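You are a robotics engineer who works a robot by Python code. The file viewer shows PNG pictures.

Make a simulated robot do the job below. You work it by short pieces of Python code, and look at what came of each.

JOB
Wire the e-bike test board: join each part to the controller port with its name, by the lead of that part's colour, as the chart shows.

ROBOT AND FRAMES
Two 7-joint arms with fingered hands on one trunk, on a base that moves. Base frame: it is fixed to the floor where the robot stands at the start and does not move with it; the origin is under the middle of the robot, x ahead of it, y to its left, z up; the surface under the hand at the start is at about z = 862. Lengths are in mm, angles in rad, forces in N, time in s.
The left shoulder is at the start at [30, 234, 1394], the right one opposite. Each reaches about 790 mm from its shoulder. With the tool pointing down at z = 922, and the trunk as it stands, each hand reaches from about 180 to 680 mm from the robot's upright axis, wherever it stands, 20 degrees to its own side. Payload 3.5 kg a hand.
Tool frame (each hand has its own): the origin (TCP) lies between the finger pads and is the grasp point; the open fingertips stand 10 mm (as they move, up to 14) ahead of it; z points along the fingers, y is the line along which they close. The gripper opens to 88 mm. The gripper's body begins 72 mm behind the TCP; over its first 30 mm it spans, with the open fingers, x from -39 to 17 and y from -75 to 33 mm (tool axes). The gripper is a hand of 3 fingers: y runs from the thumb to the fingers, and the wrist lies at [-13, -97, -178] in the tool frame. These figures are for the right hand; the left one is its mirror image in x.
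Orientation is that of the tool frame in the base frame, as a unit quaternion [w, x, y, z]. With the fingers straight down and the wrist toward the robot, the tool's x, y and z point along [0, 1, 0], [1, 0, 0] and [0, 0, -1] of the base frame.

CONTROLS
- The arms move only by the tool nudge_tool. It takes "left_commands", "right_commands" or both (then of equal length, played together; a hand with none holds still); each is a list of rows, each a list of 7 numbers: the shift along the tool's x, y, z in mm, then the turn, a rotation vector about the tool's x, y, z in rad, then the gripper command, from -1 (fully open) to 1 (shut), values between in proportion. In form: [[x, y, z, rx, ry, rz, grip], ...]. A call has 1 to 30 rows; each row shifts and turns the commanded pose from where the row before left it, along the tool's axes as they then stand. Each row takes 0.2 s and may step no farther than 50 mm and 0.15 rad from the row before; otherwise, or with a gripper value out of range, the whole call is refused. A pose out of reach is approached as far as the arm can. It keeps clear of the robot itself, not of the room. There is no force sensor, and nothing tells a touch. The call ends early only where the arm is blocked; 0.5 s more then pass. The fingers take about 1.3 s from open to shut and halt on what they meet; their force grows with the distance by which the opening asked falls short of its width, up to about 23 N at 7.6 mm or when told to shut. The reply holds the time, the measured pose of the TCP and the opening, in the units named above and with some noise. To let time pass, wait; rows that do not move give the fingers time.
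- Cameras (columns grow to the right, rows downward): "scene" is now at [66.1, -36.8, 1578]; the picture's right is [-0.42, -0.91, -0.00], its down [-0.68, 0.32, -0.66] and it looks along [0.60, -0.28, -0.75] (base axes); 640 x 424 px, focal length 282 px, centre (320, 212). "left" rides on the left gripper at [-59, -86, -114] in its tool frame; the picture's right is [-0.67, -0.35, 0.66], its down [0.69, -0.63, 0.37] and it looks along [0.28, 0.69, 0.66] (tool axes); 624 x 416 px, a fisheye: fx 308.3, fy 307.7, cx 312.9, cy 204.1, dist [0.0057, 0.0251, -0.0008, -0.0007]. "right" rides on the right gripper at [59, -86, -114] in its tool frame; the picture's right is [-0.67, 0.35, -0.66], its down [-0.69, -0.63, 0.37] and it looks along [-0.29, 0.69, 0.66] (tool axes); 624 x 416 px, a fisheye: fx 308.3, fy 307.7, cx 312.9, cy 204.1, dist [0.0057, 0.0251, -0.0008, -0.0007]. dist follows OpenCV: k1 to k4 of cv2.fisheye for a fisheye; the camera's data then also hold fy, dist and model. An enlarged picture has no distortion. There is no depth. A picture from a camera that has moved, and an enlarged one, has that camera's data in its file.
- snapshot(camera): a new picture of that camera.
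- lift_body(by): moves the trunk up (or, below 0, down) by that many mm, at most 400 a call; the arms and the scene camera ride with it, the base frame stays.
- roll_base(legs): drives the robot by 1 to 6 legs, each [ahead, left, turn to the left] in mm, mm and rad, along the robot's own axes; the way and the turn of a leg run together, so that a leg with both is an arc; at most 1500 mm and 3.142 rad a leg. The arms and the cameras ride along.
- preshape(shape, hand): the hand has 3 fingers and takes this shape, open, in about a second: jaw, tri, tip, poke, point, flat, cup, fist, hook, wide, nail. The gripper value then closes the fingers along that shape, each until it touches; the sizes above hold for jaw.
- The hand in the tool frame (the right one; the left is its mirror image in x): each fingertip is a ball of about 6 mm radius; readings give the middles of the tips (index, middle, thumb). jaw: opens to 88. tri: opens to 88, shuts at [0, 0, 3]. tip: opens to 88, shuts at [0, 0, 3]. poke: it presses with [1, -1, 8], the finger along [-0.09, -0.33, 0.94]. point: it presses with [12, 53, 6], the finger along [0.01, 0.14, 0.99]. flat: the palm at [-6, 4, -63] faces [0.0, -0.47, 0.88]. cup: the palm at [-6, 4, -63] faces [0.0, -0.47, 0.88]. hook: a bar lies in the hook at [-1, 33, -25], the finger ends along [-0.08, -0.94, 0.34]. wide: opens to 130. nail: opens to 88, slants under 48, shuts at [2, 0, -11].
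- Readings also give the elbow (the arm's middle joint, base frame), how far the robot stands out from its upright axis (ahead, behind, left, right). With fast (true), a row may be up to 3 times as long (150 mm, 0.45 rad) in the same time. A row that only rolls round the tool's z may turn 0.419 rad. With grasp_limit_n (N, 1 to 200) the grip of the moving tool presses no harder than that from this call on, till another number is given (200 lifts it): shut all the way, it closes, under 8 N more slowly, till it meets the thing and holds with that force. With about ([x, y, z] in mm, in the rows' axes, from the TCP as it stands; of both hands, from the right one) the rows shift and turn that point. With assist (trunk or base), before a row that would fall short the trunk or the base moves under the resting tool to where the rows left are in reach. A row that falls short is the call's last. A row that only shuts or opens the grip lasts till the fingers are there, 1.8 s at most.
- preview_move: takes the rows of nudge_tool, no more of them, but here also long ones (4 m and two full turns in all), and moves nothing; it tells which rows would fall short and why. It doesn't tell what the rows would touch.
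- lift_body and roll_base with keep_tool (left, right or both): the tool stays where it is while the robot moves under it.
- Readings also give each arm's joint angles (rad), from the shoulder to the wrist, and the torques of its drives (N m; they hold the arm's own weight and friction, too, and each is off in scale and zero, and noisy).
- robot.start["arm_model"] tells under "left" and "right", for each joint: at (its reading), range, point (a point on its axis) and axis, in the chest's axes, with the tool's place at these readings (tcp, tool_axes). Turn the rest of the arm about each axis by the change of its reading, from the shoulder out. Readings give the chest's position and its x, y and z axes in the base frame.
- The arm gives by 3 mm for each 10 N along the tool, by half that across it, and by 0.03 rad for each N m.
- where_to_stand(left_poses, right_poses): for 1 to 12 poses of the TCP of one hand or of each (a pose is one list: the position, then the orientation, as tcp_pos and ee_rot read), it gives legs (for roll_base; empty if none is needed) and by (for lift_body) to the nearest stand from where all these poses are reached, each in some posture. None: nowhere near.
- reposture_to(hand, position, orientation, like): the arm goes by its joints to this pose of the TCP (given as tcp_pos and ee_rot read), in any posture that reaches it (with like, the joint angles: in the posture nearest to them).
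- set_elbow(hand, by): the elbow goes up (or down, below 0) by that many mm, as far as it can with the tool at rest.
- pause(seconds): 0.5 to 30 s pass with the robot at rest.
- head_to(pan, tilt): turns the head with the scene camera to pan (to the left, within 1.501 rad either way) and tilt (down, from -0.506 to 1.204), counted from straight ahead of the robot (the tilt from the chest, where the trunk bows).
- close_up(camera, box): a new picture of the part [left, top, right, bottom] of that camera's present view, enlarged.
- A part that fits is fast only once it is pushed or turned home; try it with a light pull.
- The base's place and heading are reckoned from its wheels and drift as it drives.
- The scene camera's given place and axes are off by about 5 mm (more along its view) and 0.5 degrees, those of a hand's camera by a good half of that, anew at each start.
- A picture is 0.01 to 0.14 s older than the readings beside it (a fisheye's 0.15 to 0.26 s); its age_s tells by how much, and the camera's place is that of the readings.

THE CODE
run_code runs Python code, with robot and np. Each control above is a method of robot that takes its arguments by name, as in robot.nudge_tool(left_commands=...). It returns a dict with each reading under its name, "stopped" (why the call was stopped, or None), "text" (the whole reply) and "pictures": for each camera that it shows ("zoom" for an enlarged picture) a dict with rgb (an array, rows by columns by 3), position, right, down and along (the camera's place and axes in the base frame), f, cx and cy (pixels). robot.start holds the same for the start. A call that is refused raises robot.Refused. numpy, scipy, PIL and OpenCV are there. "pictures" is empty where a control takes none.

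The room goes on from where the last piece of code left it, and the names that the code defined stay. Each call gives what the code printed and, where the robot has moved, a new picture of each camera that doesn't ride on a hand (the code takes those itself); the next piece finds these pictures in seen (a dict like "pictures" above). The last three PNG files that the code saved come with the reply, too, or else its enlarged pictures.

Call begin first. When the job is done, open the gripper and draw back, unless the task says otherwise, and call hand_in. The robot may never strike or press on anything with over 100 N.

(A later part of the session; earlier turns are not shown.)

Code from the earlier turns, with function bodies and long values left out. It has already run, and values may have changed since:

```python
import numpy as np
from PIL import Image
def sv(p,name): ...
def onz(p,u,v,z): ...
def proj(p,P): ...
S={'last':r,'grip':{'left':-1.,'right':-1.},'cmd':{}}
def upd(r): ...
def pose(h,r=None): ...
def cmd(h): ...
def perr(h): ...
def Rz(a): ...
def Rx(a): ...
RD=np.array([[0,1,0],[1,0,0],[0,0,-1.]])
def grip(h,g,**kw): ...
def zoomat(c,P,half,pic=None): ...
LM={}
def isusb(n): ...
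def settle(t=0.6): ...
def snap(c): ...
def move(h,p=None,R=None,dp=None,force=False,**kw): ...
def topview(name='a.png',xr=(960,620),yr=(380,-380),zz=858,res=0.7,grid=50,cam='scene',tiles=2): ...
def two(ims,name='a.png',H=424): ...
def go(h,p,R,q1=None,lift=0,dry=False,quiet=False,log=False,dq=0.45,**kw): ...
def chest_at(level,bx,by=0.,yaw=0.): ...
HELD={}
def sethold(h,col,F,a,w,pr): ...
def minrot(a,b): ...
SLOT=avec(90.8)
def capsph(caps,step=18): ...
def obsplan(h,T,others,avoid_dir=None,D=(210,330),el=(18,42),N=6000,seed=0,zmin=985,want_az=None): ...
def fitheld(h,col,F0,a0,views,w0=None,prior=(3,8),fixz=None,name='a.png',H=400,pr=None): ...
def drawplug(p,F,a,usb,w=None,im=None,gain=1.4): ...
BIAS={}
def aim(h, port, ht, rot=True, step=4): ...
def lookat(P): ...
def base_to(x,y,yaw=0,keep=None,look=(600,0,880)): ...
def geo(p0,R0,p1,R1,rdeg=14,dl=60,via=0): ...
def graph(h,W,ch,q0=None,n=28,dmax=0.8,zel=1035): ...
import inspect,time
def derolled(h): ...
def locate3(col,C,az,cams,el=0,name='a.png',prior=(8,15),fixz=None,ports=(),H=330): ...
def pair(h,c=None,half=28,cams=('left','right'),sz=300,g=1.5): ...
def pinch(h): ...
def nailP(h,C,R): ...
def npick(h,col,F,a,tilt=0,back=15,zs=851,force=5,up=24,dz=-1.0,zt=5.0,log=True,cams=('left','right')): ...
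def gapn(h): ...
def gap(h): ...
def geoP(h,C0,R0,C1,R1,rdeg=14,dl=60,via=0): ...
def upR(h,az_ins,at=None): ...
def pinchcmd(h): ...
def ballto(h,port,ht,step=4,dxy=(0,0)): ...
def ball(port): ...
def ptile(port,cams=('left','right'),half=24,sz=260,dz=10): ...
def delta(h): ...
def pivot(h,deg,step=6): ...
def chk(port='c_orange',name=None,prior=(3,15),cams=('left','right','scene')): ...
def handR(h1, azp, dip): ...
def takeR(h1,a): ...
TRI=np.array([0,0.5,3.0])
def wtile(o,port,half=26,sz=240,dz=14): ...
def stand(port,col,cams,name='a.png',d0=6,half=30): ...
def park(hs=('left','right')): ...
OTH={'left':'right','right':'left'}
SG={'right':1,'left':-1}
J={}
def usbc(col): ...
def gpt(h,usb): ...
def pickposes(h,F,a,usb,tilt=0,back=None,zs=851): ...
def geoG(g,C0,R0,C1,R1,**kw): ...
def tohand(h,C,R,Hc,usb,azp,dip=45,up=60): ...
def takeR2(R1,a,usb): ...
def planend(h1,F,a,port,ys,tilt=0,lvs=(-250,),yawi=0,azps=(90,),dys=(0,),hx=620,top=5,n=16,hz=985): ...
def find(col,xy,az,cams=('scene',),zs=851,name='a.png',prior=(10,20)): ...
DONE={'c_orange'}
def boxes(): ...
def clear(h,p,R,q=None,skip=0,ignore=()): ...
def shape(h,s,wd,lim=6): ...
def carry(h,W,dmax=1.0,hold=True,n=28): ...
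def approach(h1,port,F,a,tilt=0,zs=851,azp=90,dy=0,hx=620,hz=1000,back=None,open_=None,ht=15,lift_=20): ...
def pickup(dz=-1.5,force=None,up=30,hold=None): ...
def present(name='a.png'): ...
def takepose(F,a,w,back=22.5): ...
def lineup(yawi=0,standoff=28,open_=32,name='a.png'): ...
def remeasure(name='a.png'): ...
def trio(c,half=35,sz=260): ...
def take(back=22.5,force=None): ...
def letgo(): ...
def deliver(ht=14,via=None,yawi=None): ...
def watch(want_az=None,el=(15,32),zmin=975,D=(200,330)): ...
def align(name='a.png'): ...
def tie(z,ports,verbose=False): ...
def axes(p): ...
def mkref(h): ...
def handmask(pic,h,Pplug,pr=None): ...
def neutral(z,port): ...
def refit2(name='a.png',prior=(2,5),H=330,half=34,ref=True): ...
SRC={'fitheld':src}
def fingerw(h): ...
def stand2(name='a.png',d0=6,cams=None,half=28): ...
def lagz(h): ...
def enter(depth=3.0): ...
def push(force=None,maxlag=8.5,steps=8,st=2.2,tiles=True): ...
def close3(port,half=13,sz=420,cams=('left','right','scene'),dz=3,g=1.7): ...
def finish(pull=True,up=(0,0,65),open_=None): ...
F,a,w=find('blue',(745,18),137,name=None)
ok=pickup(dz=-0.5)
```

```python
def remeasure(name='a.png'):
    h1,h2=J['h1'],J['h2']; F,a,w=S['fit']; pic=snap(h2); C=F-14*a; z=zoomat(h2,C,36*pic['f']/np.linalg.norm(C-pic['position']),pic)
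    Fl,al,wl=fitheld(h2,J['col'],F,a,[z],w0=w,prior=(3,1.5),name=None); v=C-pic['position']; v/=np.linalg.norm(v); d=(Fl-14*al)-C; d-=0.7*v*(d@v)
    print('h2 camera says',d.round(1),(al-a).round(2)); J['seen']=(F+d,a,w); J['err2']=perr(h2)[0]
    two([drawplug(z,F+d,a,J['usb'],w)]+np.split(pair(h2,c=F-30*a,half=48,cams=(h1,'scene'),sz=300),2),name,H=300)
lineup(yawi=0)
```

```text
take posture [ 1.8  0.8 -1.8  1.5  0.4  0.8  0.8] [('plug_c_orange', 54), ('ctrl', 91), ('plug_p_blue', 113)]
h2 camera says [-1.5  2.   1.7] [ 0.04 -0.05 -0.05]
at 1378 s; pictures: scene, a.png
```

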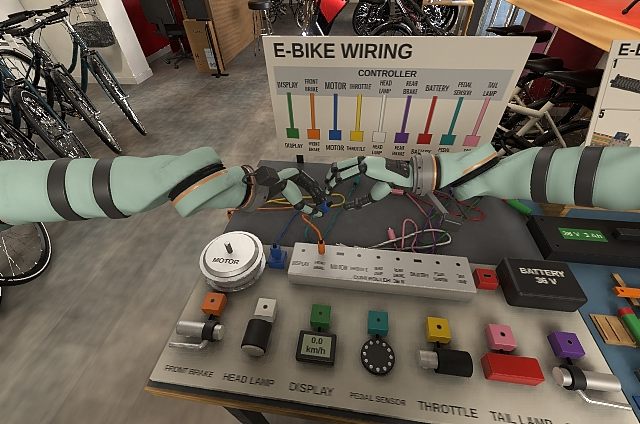

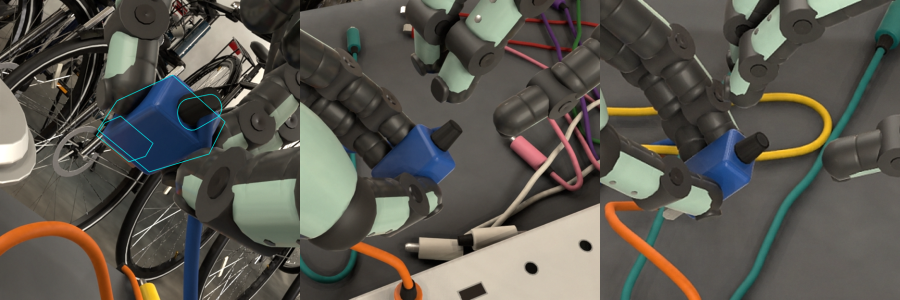

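```python
take(back=21.5,force=9)
```

```text
[[7.3, 6.7, 4.2], [-8.9, 7.2, 4.1], [0.5, -12.5, 2.9]] gap 19.4
at 1383 s; pictures: scene, b.png
```

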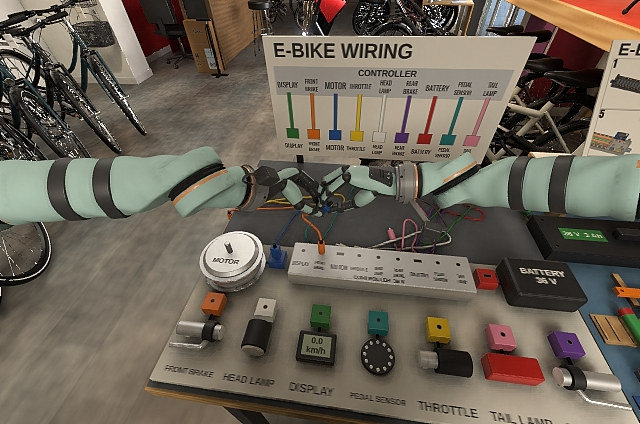

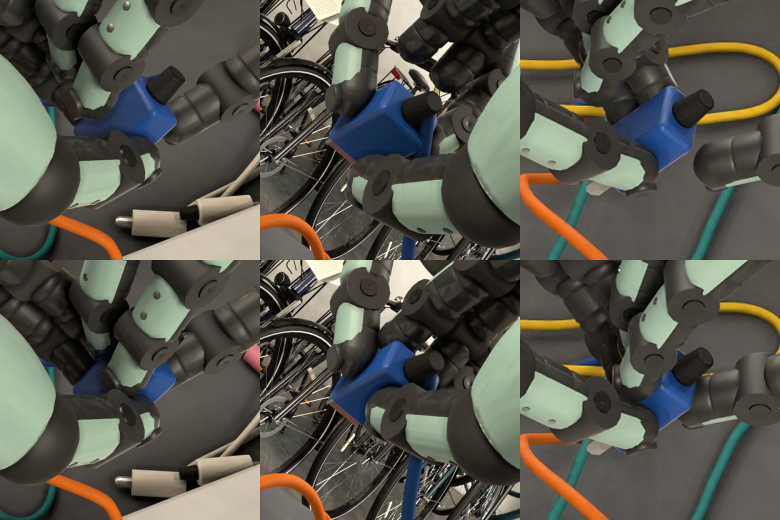

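```python
src=inspect.getsource(obsplan).replace("lc=losclear(C,T,sp)","lc=losclear(C,T,np.vstack([sp,losx()]))"); exec(src,globals()); SRC['obsplan']=src
def losx():
    caps=[(LM[k]+[0,0,4],LM[k]+[0,0,40],7) for k in DONE]+[(np.array([575,280,870.]),np.array([575,280,935.]),7),(np.array([590,-140,880.]),np.array([590,145,880.]),1)]
    if J.get('port','c')[0]=='p': caps+=[(np.array([x,-150,884.]),np.array([x,155,884.]),14) for x in (567,592,616)]+[(np.array([575+40*np.cos(t),280+40*np.sin(t),892.]),np.array([575,280,892.]),20) for t in np.arange(0,6.2,.6)]+[(np.array([x,-236,889.]),np.array([x,-310,889.]),14) for x in (569,592,614)]
    return capsph(caps,step=8)
letgo(); fingerw('right'); J['ref']=None; deliver(); watch(want_az=125); h='right'; lookat(LM['c_blue'])
refit2(prior=(4,10),name=None); aim(h,'c_blue',7); refit2(name=None); aim(h,'c_blue',2); refit2(name='b.png'); Image.fromarray(close3('c_blue',sz=330)).save('a.png')
```

```text
held [-1.2 -2.6 25. ] [-0.09 -0.08  0.99] | a [ 0.04  0.68 -0.73] tip-port [ 12.6 122.3  86.7] yaw 87.3 ties [None, None]
clear at seat [('plug_c_orange', 25), ('board', 64), ('mat', 75)]
observer left [634. 205. 982.] view from [-0.46  0.74  0.49] dist 251 27
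held [-0.4 -4.2 23.9] [-0.07 -0.01  1.  ] | lean [4.  1.3] tip-port [ 0.1  1.3 15. ] yaw 0.2 ties [[1.6, 0.4, 0.7], [-0.2, -0.9, 1.2]]
right at [610.31  72.81 937.8 ] w 5.0 q [ 2.04  0.58 -1.79  1.83  1.47 -1.32  2.29] elbow [ 469. -205. 1246.]
held [-1.3 -3.9 23. ] [-0.07 -0.01  1.  ] | lean [0.1 0.3] tip-port [0.  0.7 7.7] yaw -0.0 ties [[0.7, 1.3, -0.3], [-0.2, -0.8, 1.2]]
right at [609.83  72.1  932.7 ] w 5.0 q [ 2.03  0.56 -1.79  1.82  1.46 -1.32  2.3 ] elbow [ 470. -203. 1241.]
held [-0.1 -2.9 24.1] [-0.06 -0.01  1.  ] | lean [ 0.1 -0. ] tip-port [ 0.2 -0.1  1.6] yaw -0.0 ties [[0.1, 0.3, -0.1], [-0.3, -0.9, 1.2]]
at 1407 s; pictures: scene, b.png, a.png
```

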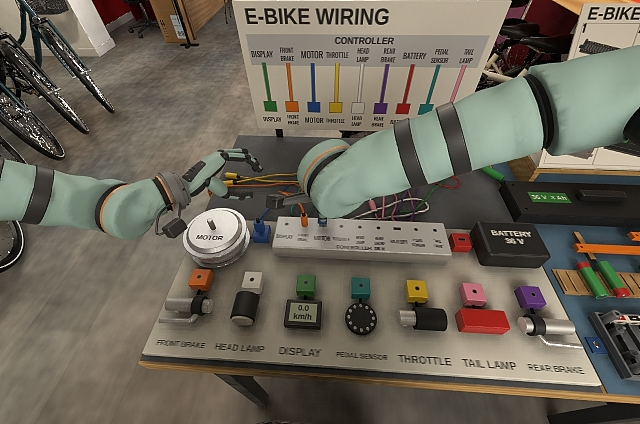

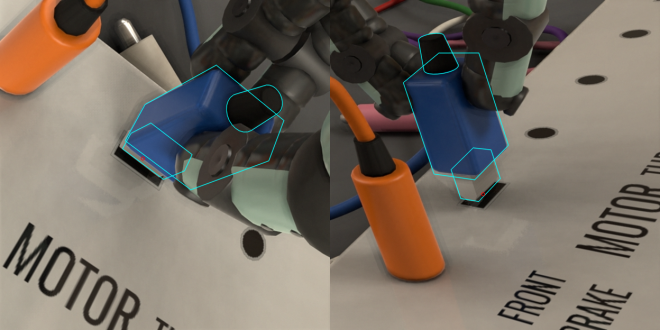

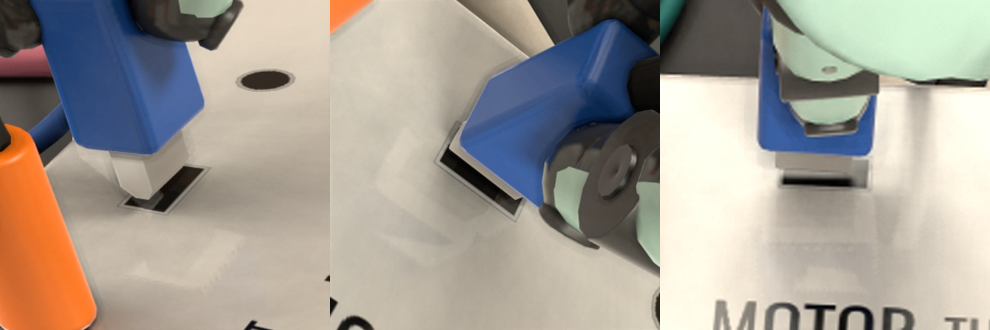

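```python
enter(3.0); Image.fromarray(close3('c_blue',sz=330,g=1.4)).save('a.png')
```

```text
entered: lag [1.04 0.5  1.94]
at 1408 s; pictures: scene, a.png
```

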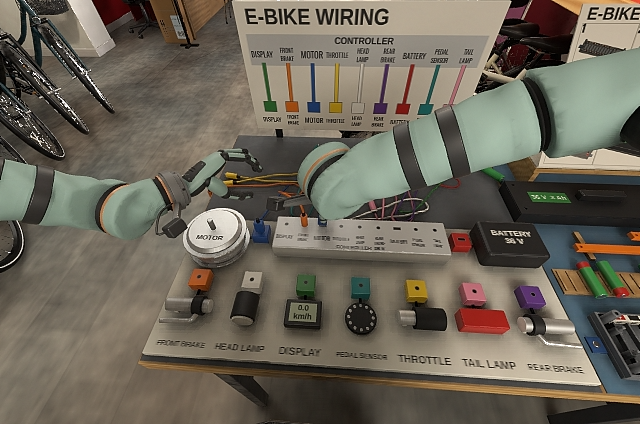

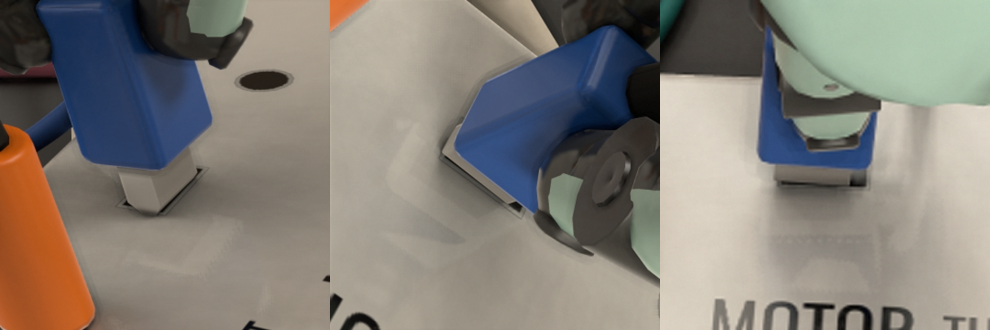

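```python
UW=17.8; UT=9.6
move(h,dp=[0,0,3.5],step=3,quiet=True); move(h,dp=[0,-1.6,0],step=3,quiet=True); settle(0.5); move(h,dp=[0,0,-4],step=2,quiet=True); settle(0.5); print(perr(h)[0]); Image.fromarray(close3('c_blue',sz=330,g=1.4)).save('a.png')
```

```text
[ 0.46 -0.67  1.64]
at 1411 s; pictures: scene, a.png
```

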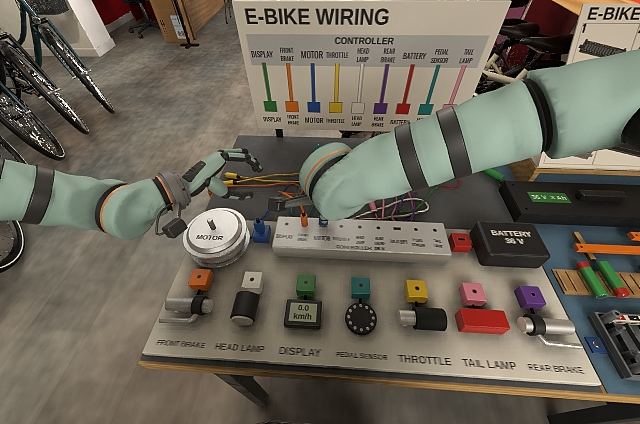

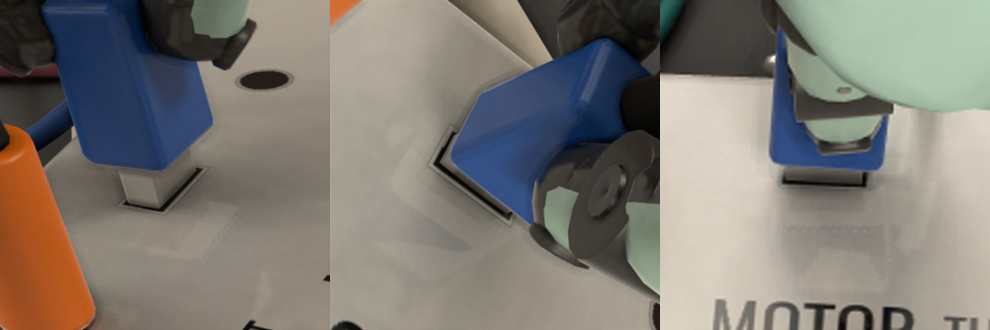

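```python
push(force=11,steps=9,maxlag=7.5); d=stand2(d0=9)
if d<1.2: finish()
```

```text
height/lag 29.2/2.2 28.8/4.0 25.7/3.1 25.8/5.4 21.3/3.1 21.5/5.5 snap True [[8.4, 6.2, 2.5], [-8.1, 5.4, 3.3], [-1.5, -13.2, 2.5]]
front over the socket 3.0, off [-1.1 -0.4] lean [1.2 0.3]
at 1417 s; pictures: scene, b.png, a.png
```

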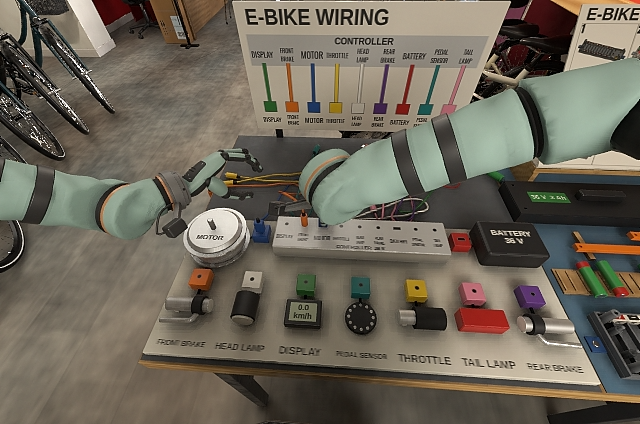

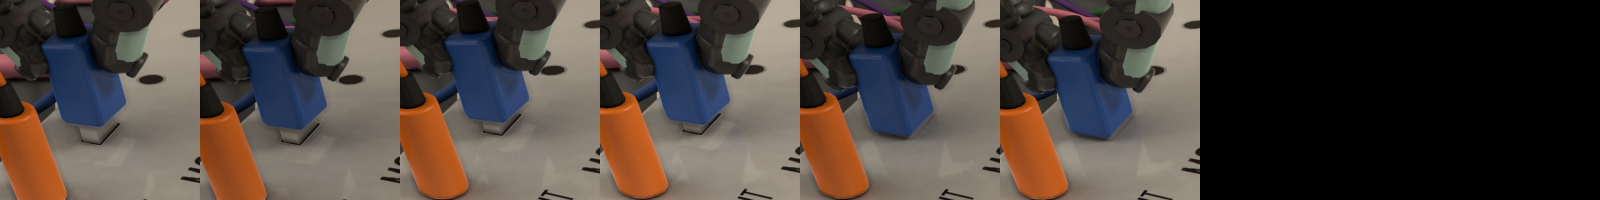

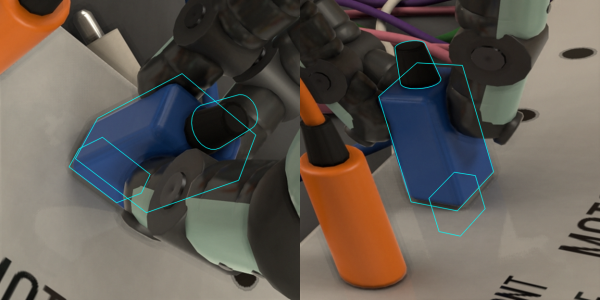

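```python
T=[close3('c_blue',sz=330,g=1.4,half=18,dz=6)]; push(force=12,steps=2,maxlag=8.5,tiles=False); T.append(close3('c_blue',sz=330,g=1.4,half=18,dz=6)); Image.fromarray(np.vstack(T)).save('a.png')
```

```text
height/lag 20.7/6.9 19.2/7.6 snap False [[8.4, 6.2, 2.5], [-8.4, 5.5, 2.4], [0.4, -13.4, 1.9]]
at 1420 s; pictures: scene, a.png
```

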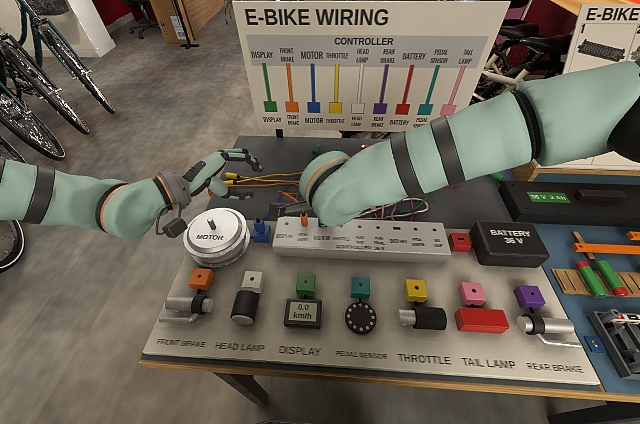

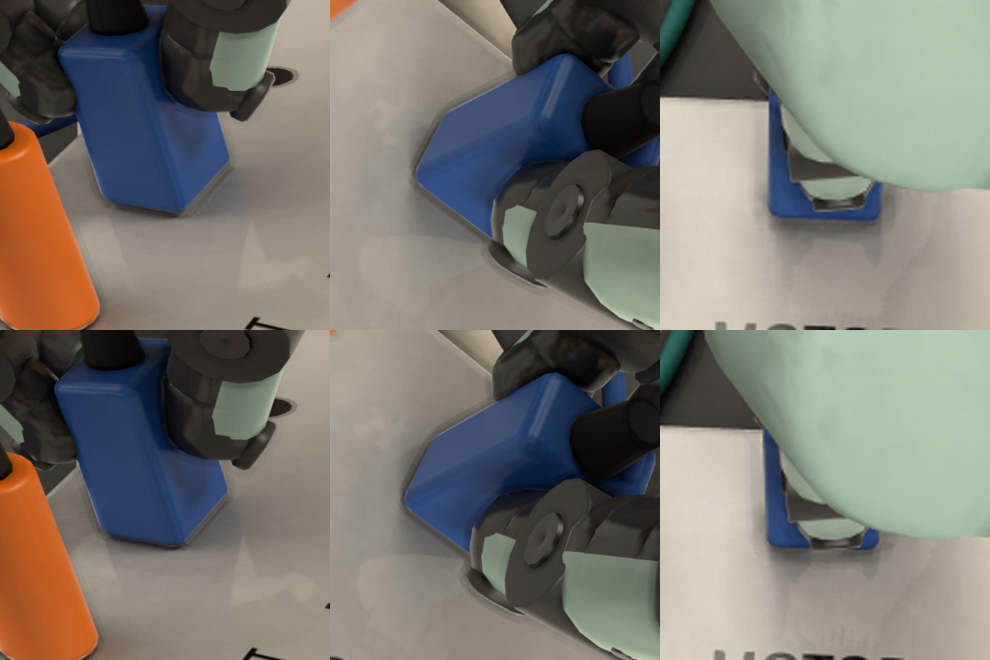

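```python
finish(); Image.open('a.png').copy().save('b.png')
if 'c_blue' not in DONE: move(h,dp=[0,0,65],step=20,quiet=True,force=True)
park(); lookat((600,100,900)); pic=snap('scene'); T=[]
for port in ('c_blue','p_blue','c_orange'):
    P=LM[port]; z=zoomat('scene',P+[0,0,14],14,pic); z['position']=z['position']+tie(zoomat('scene',LM['c_yellow'],14,pic),['c_yellow'])['tie']; T.append(drawplug(z,P,np.array([0,0,-1.]),isusb(port),SLOT,gain=1.2))
two(T,'a.png',H=330)
```

```text
pull lag -0.5
front over the socket -0.5, off [ 0.1 -0.4] lean [ 0.7 -1. ]
3 done c_blue
at 1443 s; pictures: scene, b.png, a.png
```

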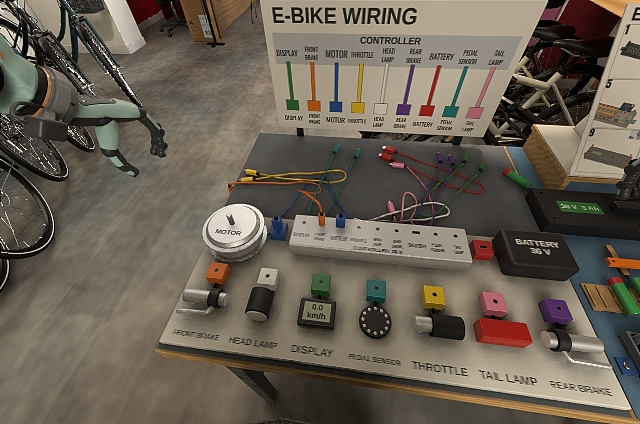

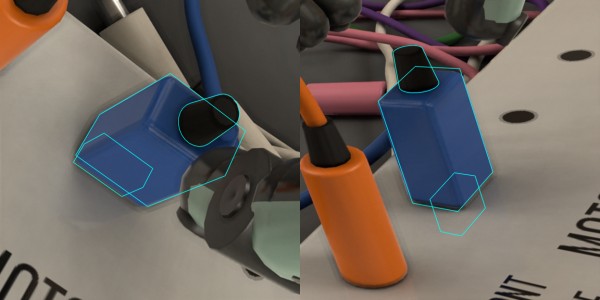

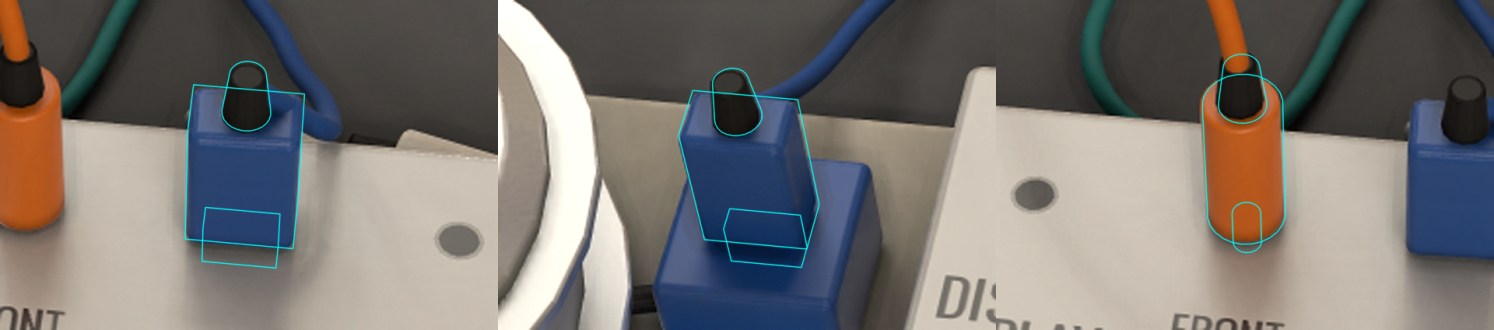

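```python
base_to(105,260,0,look=(620,120,880)); lookat((720,260,860))
topview('a.png',xr=(900,570),yr=(400,0),res=0.5,tiles=2); pic=snap('scene'); sv(zoomat('scene',[725,352,840],16,pic),'b.png')
```

```text
reloc shift [ 0.65 -3.27] deg 0.09 res [0.72 0.74 0.33 0.31 0.42]
stance [ 105.5  264.6   -0.2 -242. ]
at 1448 s; pictures: scene, a.png, b.png
```

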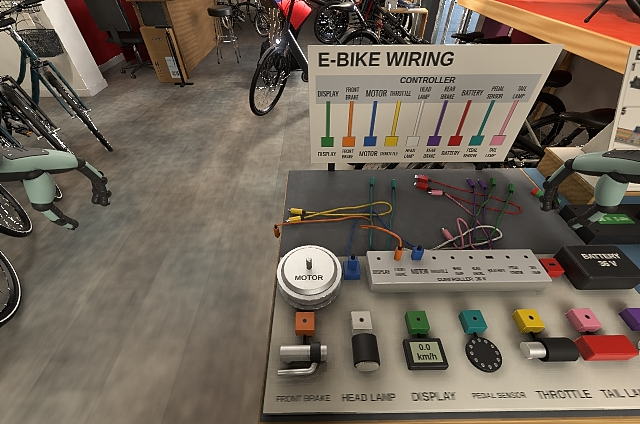

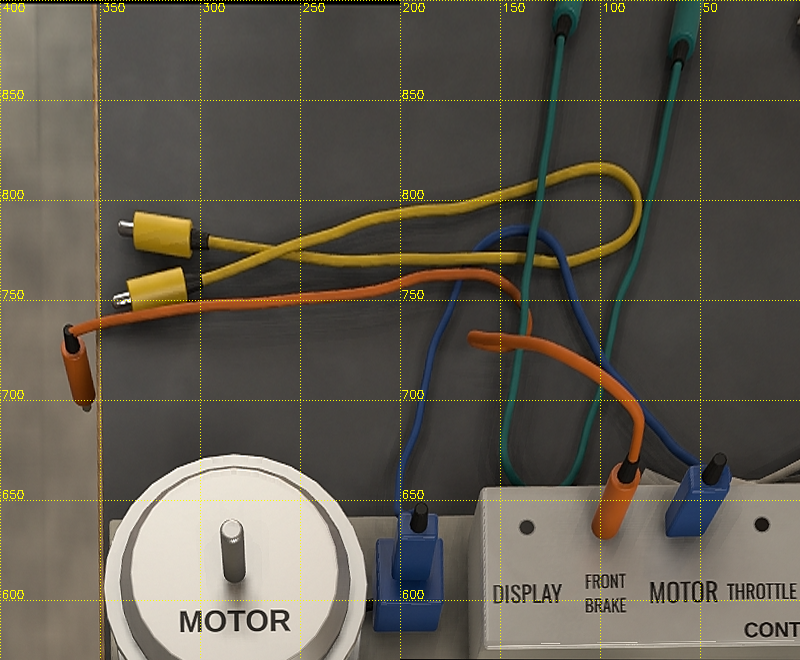

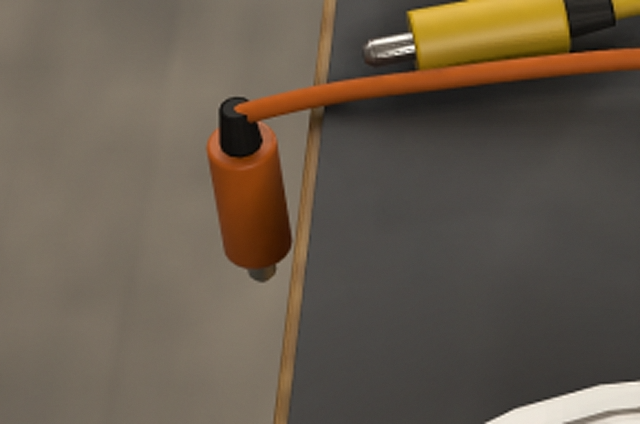

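```python
h='left'; J.clear(); J.update(h1='right',h2='left',port='p_orange',col='orange',usb=False,yawi=0,ref=None)
pic=snap('scene'); z=zoomat('scene',[725,352,840],16,pic); top=onz(z,233,106,852); print(top)
R=Rx(-7)@Rz(10)@RD; print(R[:,2]); shape(h,'tri',28)
go(h,top+[0,12,45],R,br=-1); settle()
F,a,w=locate3('orange',top-[0,0,23],0,('left','scene'),el=-89.9,prior=(10,8))
pic=snap('left'); 
for x in (690,720,750): print([round(float(v),1) for v in proj(pic,[x,352,851])[0]])
```

```text
[741.65 367.66 852.  ]
[ 0.   -0.12 -0.99]
left at [741.26 379.43 898.7 ] elbow [ 466.  613. 1157.] q [ 1.66  0.84 -1.57  1.5   1.37 -1.17  1.8 ]
orange front [743.74 367.69 812.01] az -70.7 el -89.9 w [ 0.  1. -0.]
[426.8, 340.5]
[407.6, 293.5]
[389.7, 251.5]
at 1457 s; pictures: scene, a.png
```

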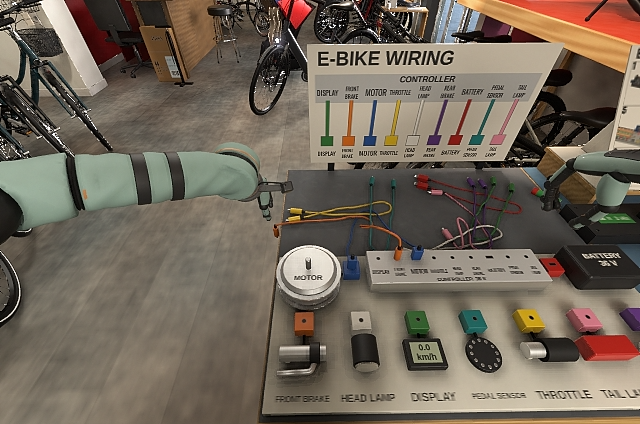

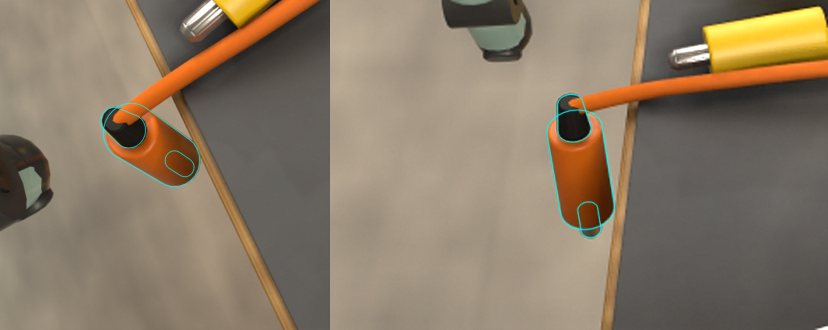

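```python
P=F+[0,1,22]-R@TRI; e=perr(h)[0]
move(h,P-R[:,2]*28-0.5*e,step=8); move(h,P-0.5*e,step=5); settle(0.5); T=[np.hstack(np.split(pair(h,c=F+[0,0,20],half=32,cams=('left','scene'),sz=280),2))]
grip(h,1.0,grasp_limit_n=6); settle(0.5); T.append(np.hstack(np.split(pair(h,c=F+[0,0,20],half=32,cams=('left','scene'),sz=280),2))); Image.fromarray(np.hstack(T)).save('a.png')
sethold(h,'orange',F,np.array([0,0,-1.]),np.array([1.,0,0]),pose(h))
```

```text
left at [742.24 371.8  864.9 ] err [-0.65 -0.6   0.02] rerr(mrad) [-2.  0. -2.] w 28.4
left at [743.43 370.   836.6 ] err [ 0.54  1.02 -0.49] rerr(mrad) [-2.  0. -2.] w 28.4
left width 4.9 tips [[-9.2, 8.7, 3.9], [8.2, 5.9, 4.5], [0.8, -11.1, 1.8]]
at 1464 s; pictures: scene, a.png
```

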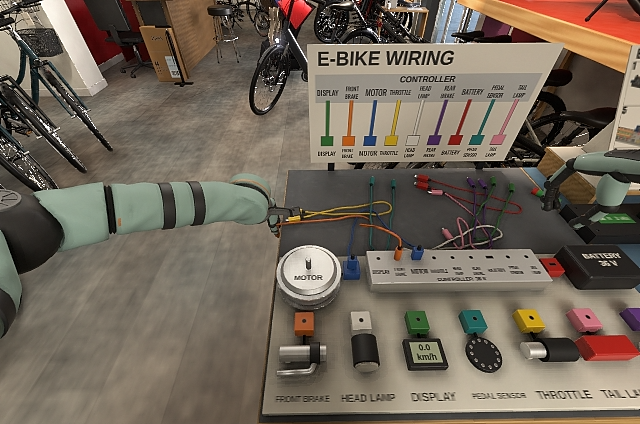

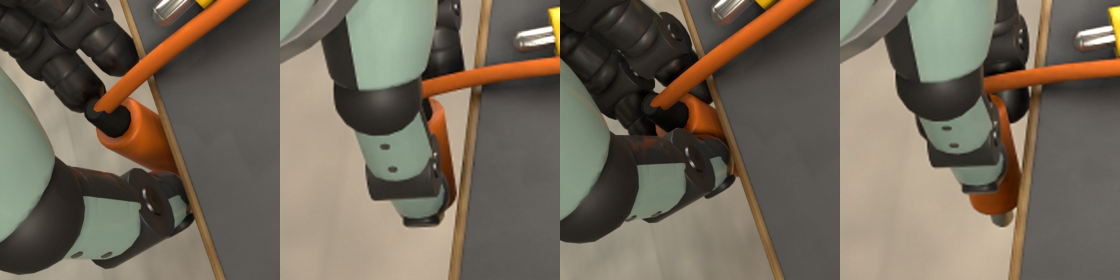

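```python
move(h,dp=[0,5,45],step=10,quiet=True); move(h,dp=[-10,-30,100],step=20,quiet=True); print(gap(h)); mkref(h)
lookat((560,230,900))
deliver(ht=15,via=[(640,215,1000),(510,230,1000)]); watch(want_az=280); refit2(prior=(4,10)); print(S['last']['left_fingertips'])
```

```text
18.15
clear at seat [('motor', 2), ('part_orange', 22), ('shaft', 38)]
observer right [607. 190. 983.] view from [ 0.28 -0.82  0.5 ] dist 287 28
held [-0.  -0.4 26.7] [ 0.01 -0.01  1.  ] | lean [-2.  -6.4] tip-port [-0.7 -3.6 13.8]  ties [[-0.2, -0.5, -0.2], [0.6, -0.6, -1.2]]
[[-7.7, 8.3, 3.5], [8.4, 2.6, 3.1], [-0.1, -10.8, 3.8]]
at 1489 s; pictures: scene, a.png
```

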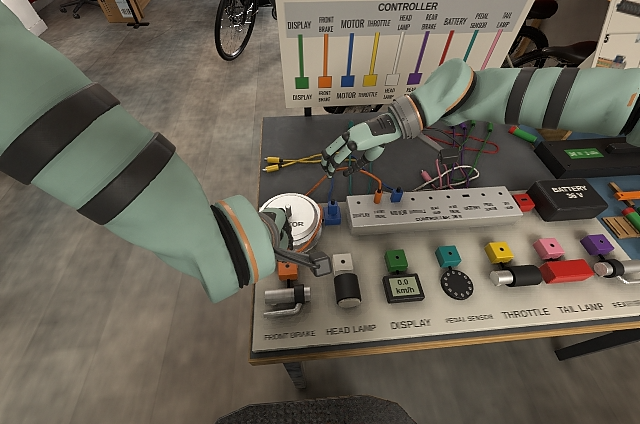

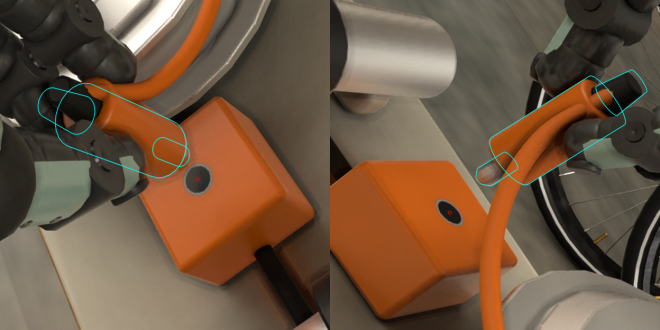

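```python
def align2(name=None):
    h=J['h2']; port=J['port']; aim(h,port,6); refit2(name=None); aim(h,port,2.2); refit2(name=name)
    F,a,w=S['fit']
    if np.degrees(np.hypot(a[0],a[1]))>3.5 or np.hypot(*(F+9*a-LM[port])[:2])>1.6: aim(h,port,2.2); refit2(name=name)
def look2(half=15,sz=300,dz=5,g=1.5): return close3(J['port'],half=half,sz=sz,cams=tuple(S['cams']),dz=dz,g=g)
align2(); T=[look2()]; enter(3.0); T.append(look2()); Image.fromarray(np.hstack(T)).save('a.png'); print(S['last']['left_fingertips'])
```

```text
left at [486.58 285.06 926.  ] w 1.9 q [ 2.49  0.51 -2.14  2.35  1.37 -1.15  2.83] elbow [ 415.  462. 1341.]
held [-0.8  0.9 26.1] [ 0.04 -0.03  1.  ] | lean [-0.8  1.6] tip-port [-0.5 -0.6  6. ]  ties [[-0.4, 0.9, 0.1], [0.6, -0.6, -1.2]]
  elbow -20 [ 429.  479. 1322.] 0.15
left at [488.46 288.94 921.4 ] w 1.9 q [ 2.39  0.57 -2.07  2.38  1.35 -1.28  2.85] elbow [ 435.  483. 1321.]
held [-0.8 -1.3 24.6] [ 0.01 -0.02  1.  ] | lean [ 0.6 -1.9] tip-port [-0.6  2.   3.3]  ties [None, [0.6, -0.6, -1.2]]
  elbow -13 [ 439.  494. 1313.] 0.14
left at [487.65 284.17 920.9 ] w 1.9 q [ 2.35  0.56 -2.04  2.34  1.41 -1.33  2.81] elbow [ 439.  480. 1314.]
held [-0.2  0.3 24.2] [ 0.05 -0.02  1.  ] | lean [-0.2  2.2] tip-port [ 0.1 -0.4  3.6]  ties [None, [0.6, -0.3, -0.8]]
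entered: lag [-0.07 -0.33  1.59]
[[-7.7, 8.3, 3.5], [8.4, 2.6, 3.1], [-0.8, -9.7, 1.8]]
at 1497 s; pictures: scene, a.png
```

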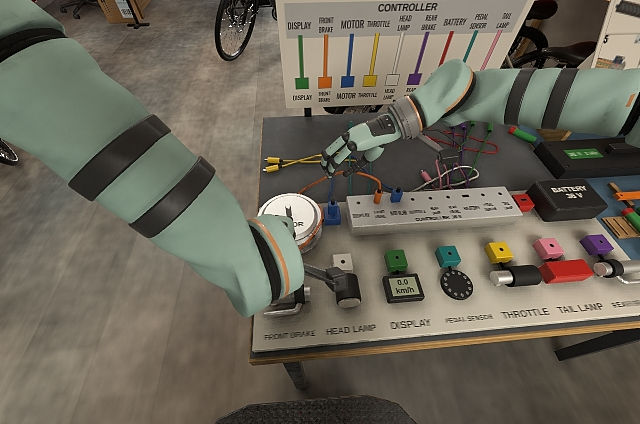

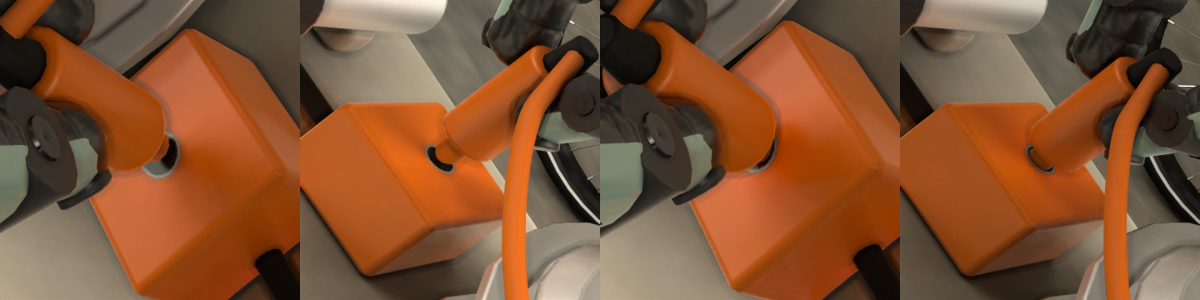

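```python
move(h,dp=[0,0,-2],step=2,quiet=True); push(force=11,steps=8,maxlag=9); Image.fromarray(look2(half=20,dz=8)).save('a.png')
```

```text
height/lag 29.5/4.7 27.8/5.2 24.9/4.5 21.8/3.6 21.4/5.4 19.6/5.8 16.1/4.5 13.8/4.4 snap False [[-8.9, 9.1, 3.8], [7.3, -2.3, 0.3], [1.1, -7.6, 1.5]]
at 1506 s; pictures: scene, b.png, a.png
```

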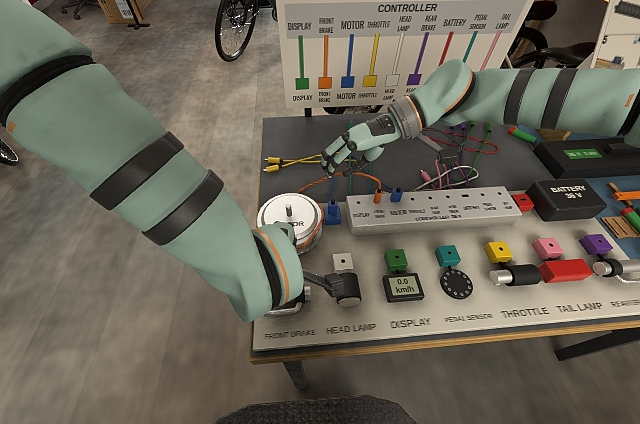

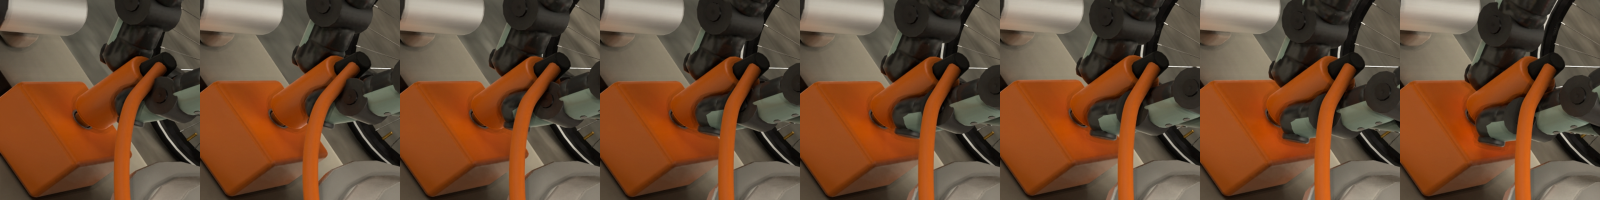

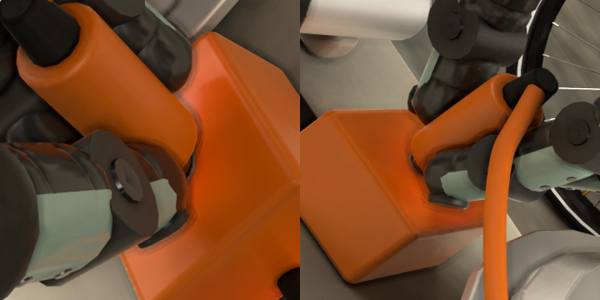

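```python
def shoulder(ht=39.5,force=6,steps=7,maxlag=9.5,dxy=(0,0)):
    h=J['h2']; P=LM[J['port']]; b=BIAS.get(h,np.zeros(3))
    move(h,dp=[0,0,max(0,lagz(h))],step=3,quiet=True); shape(h,'tri',22); R=cmd(h)[1]; R=minrot(R[:,2],np.array([0,0,-1.]))@R
    move(h,P+[dxy[0],dxy[1],ht]-R@TRI-b*[1,1,0],R,step=8,quiet=True,force=True); settle(0.5); move(h,dp=-perr(h)[0]*[.6,.6,0],step=3,quiet=True)
    S['grip'][h]=1.0; upd(robot.nudge_tool(**{h+'_commands':[[0,0,0,0,0,0,1.0]]},grasp_limit_n=force)); settle(0.5); print(S['last'][h+'_fingertips'])
    push(force=force,steps=steps,maxlag=maxlag,st=2.5)
shoulder(); Image.fromarray(look2(half=22,dz=12)).save('a.png')
```

```text
[[-7.0, 1.2, 3.6], [6.8, 1.4, 2.8], [0.0, -6.5, 3.0]]
height/lag 40.9/0.9 37.4/-0.1 34.1/-0.9 32.2/-0.3 29.9/-0.1 26.9/-0.6 25.6/0.6 snap False [[-7.0, 1.2, 3.6], [6.8, 1.4, 2.8], [0.5, -4.1, 2.9]]
at 1521 s; pictures: scene, b.png, a.png
```

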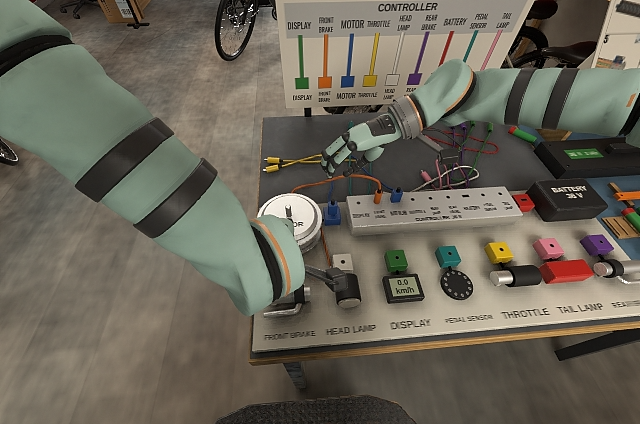

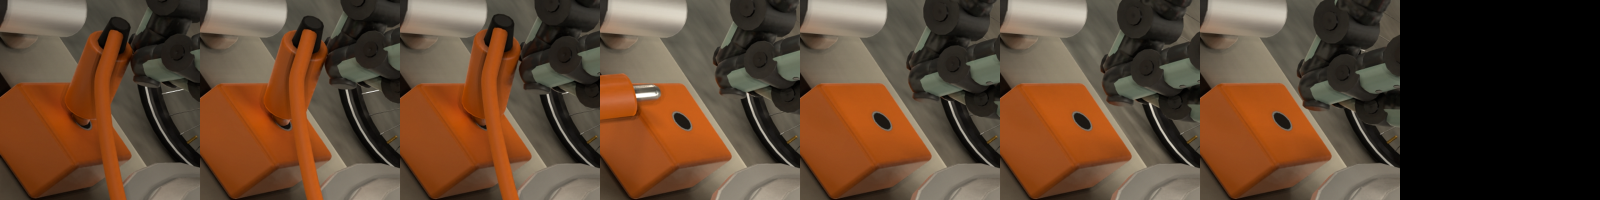

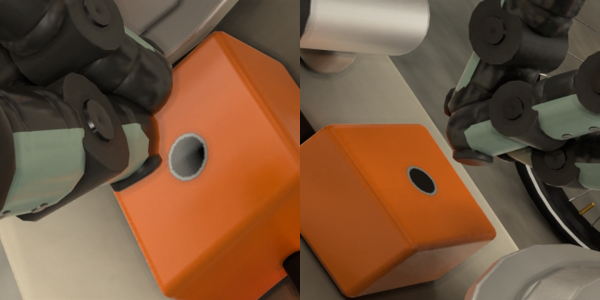

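```python
HELD.pop(h,None); J['ref']=None; move(h,dp=[0,0,70],step=20,quiet=True,force=True); park(); lookat((540,230,880)); topview('a.png',xr=(780,400),yr=(360,40),zz=868,res=0.5,tiles=1)
```

```text
at 1537 s; pictures: scene, a.png
```

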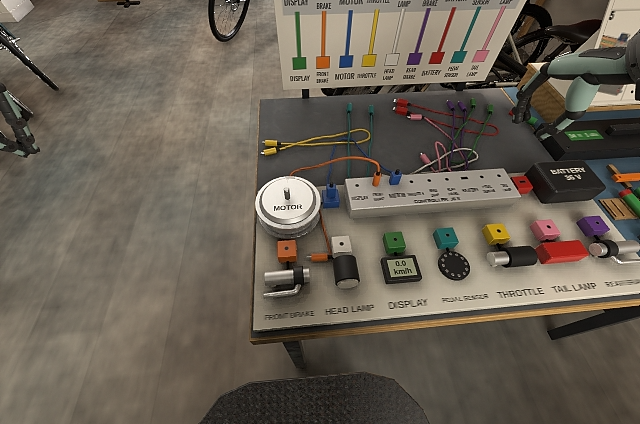

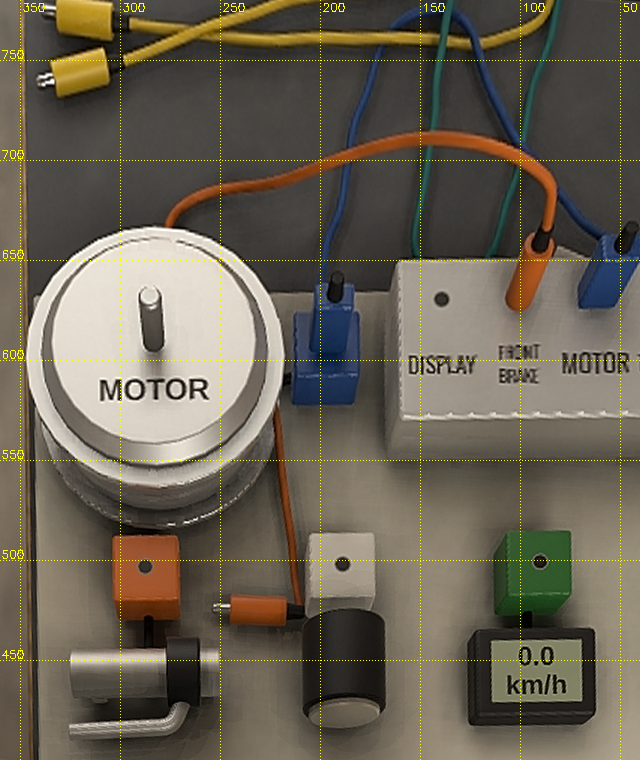

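```python
F,a,w=find('orange',(475,230),90,zs=862)
_pp=pickposes
def planend2(h1,F,a,port,zs=851,**kw):
    global pickposes
    pickposes=lambda h,F,a,usb,tilt=0,back=None,zs_=zs:_pp(h,F,a,usb,tilt,back,zs_)
    try: planend(h1,F,a,port,**kw)
    finally: pickposes=_pp
planend2('left',F,a,'p_orange',zs=862,ys=(264,),azps=(90,),dys=(-60,0),hx=570,yawi=0)
planend2('left',F,a,'p_orange',zs=862,ys=(264,),azps=(90,),dys=(-60,0),hx=570,yawi=30)
```

```text
orange front [474.82 245.17 868.86] az 88.8 el 0.2 w [-1.    0.02  0.  ]
[  13.   264.  -250.    90.     0.     5.9    7. ] [ 1.4 -1.8  2.8] [ 0.8 -0.9  2.6] [ 1.1 -1.1  2.3] [ 1.5 -1.7  2.8]
[  13.1  264.  -250.    90.   -60.     4.     9.1] [ 1.5 -2.1  2.8] [ 0.9 -1.2  2.5] [-2.5  0.9 -1.5] [-2.4  1.4 -1.1]
[  13.9  264.  -250.    90.     0.     5.9    8. ] [ 1.4 -1.8  2.8] [ 0.8 -0.9  2.6] [ 1.1 -1.1  2.3] [ 1.2 -1.5  2. ]
[  14.3  264.  -250.    90.   -60.     4.    10.2] [ 1.5 -2.1  2.8] [ 0.9 -1.2  2.5] [ 1.2 -1.   2.1] [ 1.2 -1.5  2. ]
at 1537 s; pictures: a.png
```

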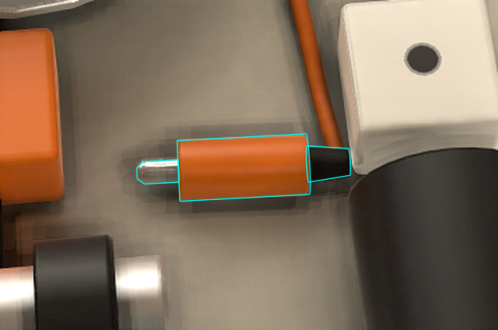

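```python
def planend(h1,F,a,port,ys,tilt=0,lvs=(-250,),yawis=(0,),azps=(90,),dys=(0,),hx=620,top=5,n=16,hz=1000,xs=(105,),zs=851,verbose=False):
    h2=OTH[h1]; usb=usbc(port[2:]); C,R=pickposes(h1,F,a,usb,tilt,None,zs); out=[]; bad=[]
    for x,y,lv,azp,dy in itertools.product(xs,ys,lvs,azps,dys):
        ch=chest_at(lv,x,y,0); Hc=np.array([hx,y+dy,hz]); W=[(C-R@gpt(h1,usb),R)]+tohand(h1,C,R,Hc,usb,azp*SG[h1]); p1,c1=graph(h1,W,ch,n=n,dmax=1.0)
        if not p1: bad.append((x,y,lv,azp,dy,'h1',c1)); continue
        R1=W[-1][1]; a_=R1@[-SG[h1],0,0]; R2=takeR2(R1,a_,usb)
        for yawi in yawis:
            W2=[(Hc-a_*95,R2),(Hc-a_*15,R2)]+geo(Hc-a_*15,R2,LM[port]+[0,0,55],Rz(yawi)@RD,rdeg=16)+[(LM[port]+[0,0,15],Rz(yawi)@RD)]; p2,c2=graph(h2,W2,ch,n=n,dmax=1.0)
            if not p2: bad.append((x,y,lv,azp,dy,'h2',c2)); continue
            out.append((c1+c2,x,y,lv,azp,dy,yawi,c1,c2,p1[0][4:].round(1),p1[-1][4:].round(1),p2[1][4:].round(1),p2[-1][4:].round(1)))
    out.sort(key=lambda o:o[0]); print('cost x y lv azp dy yawi c1 c2;',len(bad),'bad',bad[:4] if verbose or not out else '')
    for o in out[:top]: print(np.round(o[:9],1).tolist(),*o[9:])
import itertools
planend('left',F,a,'p_orange',zs=862,ys=(264,),xs=(20,60,105),lvs=(-242,-150),dys=(-40,),hx=570,yawis=(0,30),top=8)
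```

```text
cost x y lv azp dy yawi c1 c2; 0 bad 
[1.5, 20.0, 264.0, -150.0, 90.0, -40.0, 30.0, 0.8, 0.7] [ 1.1 -1.5  2.3] [ 0.7 -0.6  2.3] [ 1.1 -0.9  1.6] [ 1.  -1.3  1.4]
[1.5, 20.0, 264.0, -242.0, 90.0, -40.0, 30.0, 0.8, 0.8] [ 1.3 -1.3  2.5] [ 0.9 -0.6  2.5] [ 1.3 -0.8  1.9] [ 1.2 -1.5  1.6]
[1.7, 60.0, 264.0, -150.0, 90.0, -40.0, 30.0, 0.9, 0.8] [ 1.1 -1.6  2.4] [ 0.6 -0.7  2.4] [ 1.  -0.9  1.7] [ 0.9 -1.4  1.5]
[2.0, 60.0, 264.0, -242.0, 90.0, -40.0, 30.0, 0.9, 1.1] [ 1.4 -1.7  2.6] [ 0.9 -0.8  2.5] [ 1.2 -0.9  2. ] [ 1.2 -1.6  1.8]
[2.2, 20.0, 264.0, -150.0, 90.0, -40.0, 0.0, 0.8, 1.3] [ 1.1 -1.5  2.3] [ 0.7 -0.6  2.3] [ 1.1 -0.9  1.6] [ 1.  -1.8  2.1]
[2.2, 20.0, 264.0, -242.0, 90.0, -40.0, 0.0, 0.8, 1.4] [ 1.3 -1.3  2.5] [ 0.9 -0.6  2.5] [ 1.3 -0.8  1.9] [ 1.4 -1.5  2.4]
[2.3, 105.0, 264.0, -150.0, 90.0, -40.0, 30.0, 1.2, 1.1] [ 1.1 -1.8  2.6] [ 0.6 -0.9  2.6] [ 0.9 -1.   1.9] [ 0.9 -1.4  1.8]
[2.4, 60.0, 264.0, -150.0, 90.0, -40.0, 0.0, 0.9, 1.5] [ 1.1 -1.6  2.4] [ 0.6 -0.7  2.4] [ 1.  -0.9  1.7] [ 1.1 -1.8  2.3]
at 1537 s; pictures: none, as the robot has not moved
```

```python
base_to(40,264,0,look=(540,180,880)); F,a,w=find('orange',(475,230),90,zs=862,name=None)
approach('left','p_orange',F,a,zs=862,dy=-50,hx=570,hz=1000,open_=21,ht=22)
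```

```text
reloc shift [ 0.49 -0.15] deg 0.01 res [0.75 0.79 0.37 0.31 0.42]
stance [  39.4  260.6   -0.4 -247. ]
orange front [475.51 245.   868.81] az 87.1 el 0.0 w [-1.    0.05  0.  ]
clear [('part_orange', -10), ('part_white', -10), ('board', 5)]
orange front [474.51 244.85 868.83] az 88.4 el 0.0 w [-1.    0.03 -0.  ]
shift [-1.   -0.15  0.02]
at 1551 s; pictures: scene, a.png
```

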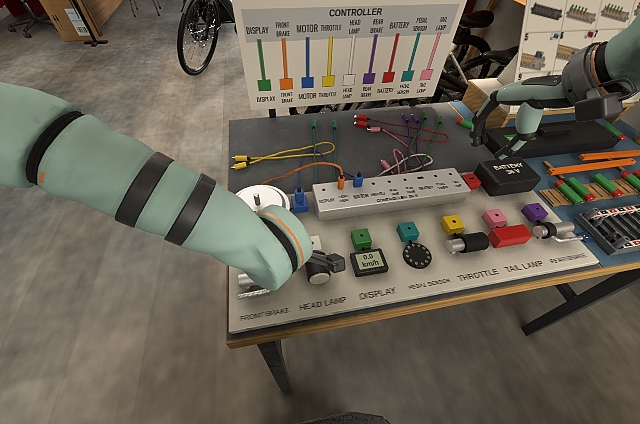

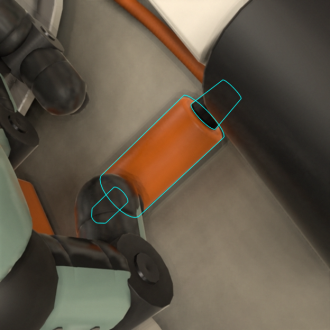

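```python
J['back']=9.0; ok=pickup(up=45); Image.open('a.png').copy().save('b.png')
if ok: lookat((570,210,940)); present(); delta('left')
```

```text
tips z [868.6 896.3 869. ] gap 19.5 [[-4.5, 7.7, -10.6], [7.1, -2.7, -49.0], [-2.0, -11.8, -11.7]]
held [  3.5  -2.1 -12.7] [ 1.   -0.05 -0.02] | a [-0.06  0.72 -0.69] tip-port [-39.2 219.6  92.6]  ties [None, None]
gap 18.9 [[-4.5, 7.7, -10.6], [7.1, -2.7, -49.0], [-3.6, -11.2, -11.1]]
pinch 7.6 behind front, outward -1.7, pivot -1.3 deg, gap 18.9
at 1564 s; pictures: scene, b.png, a.png
```

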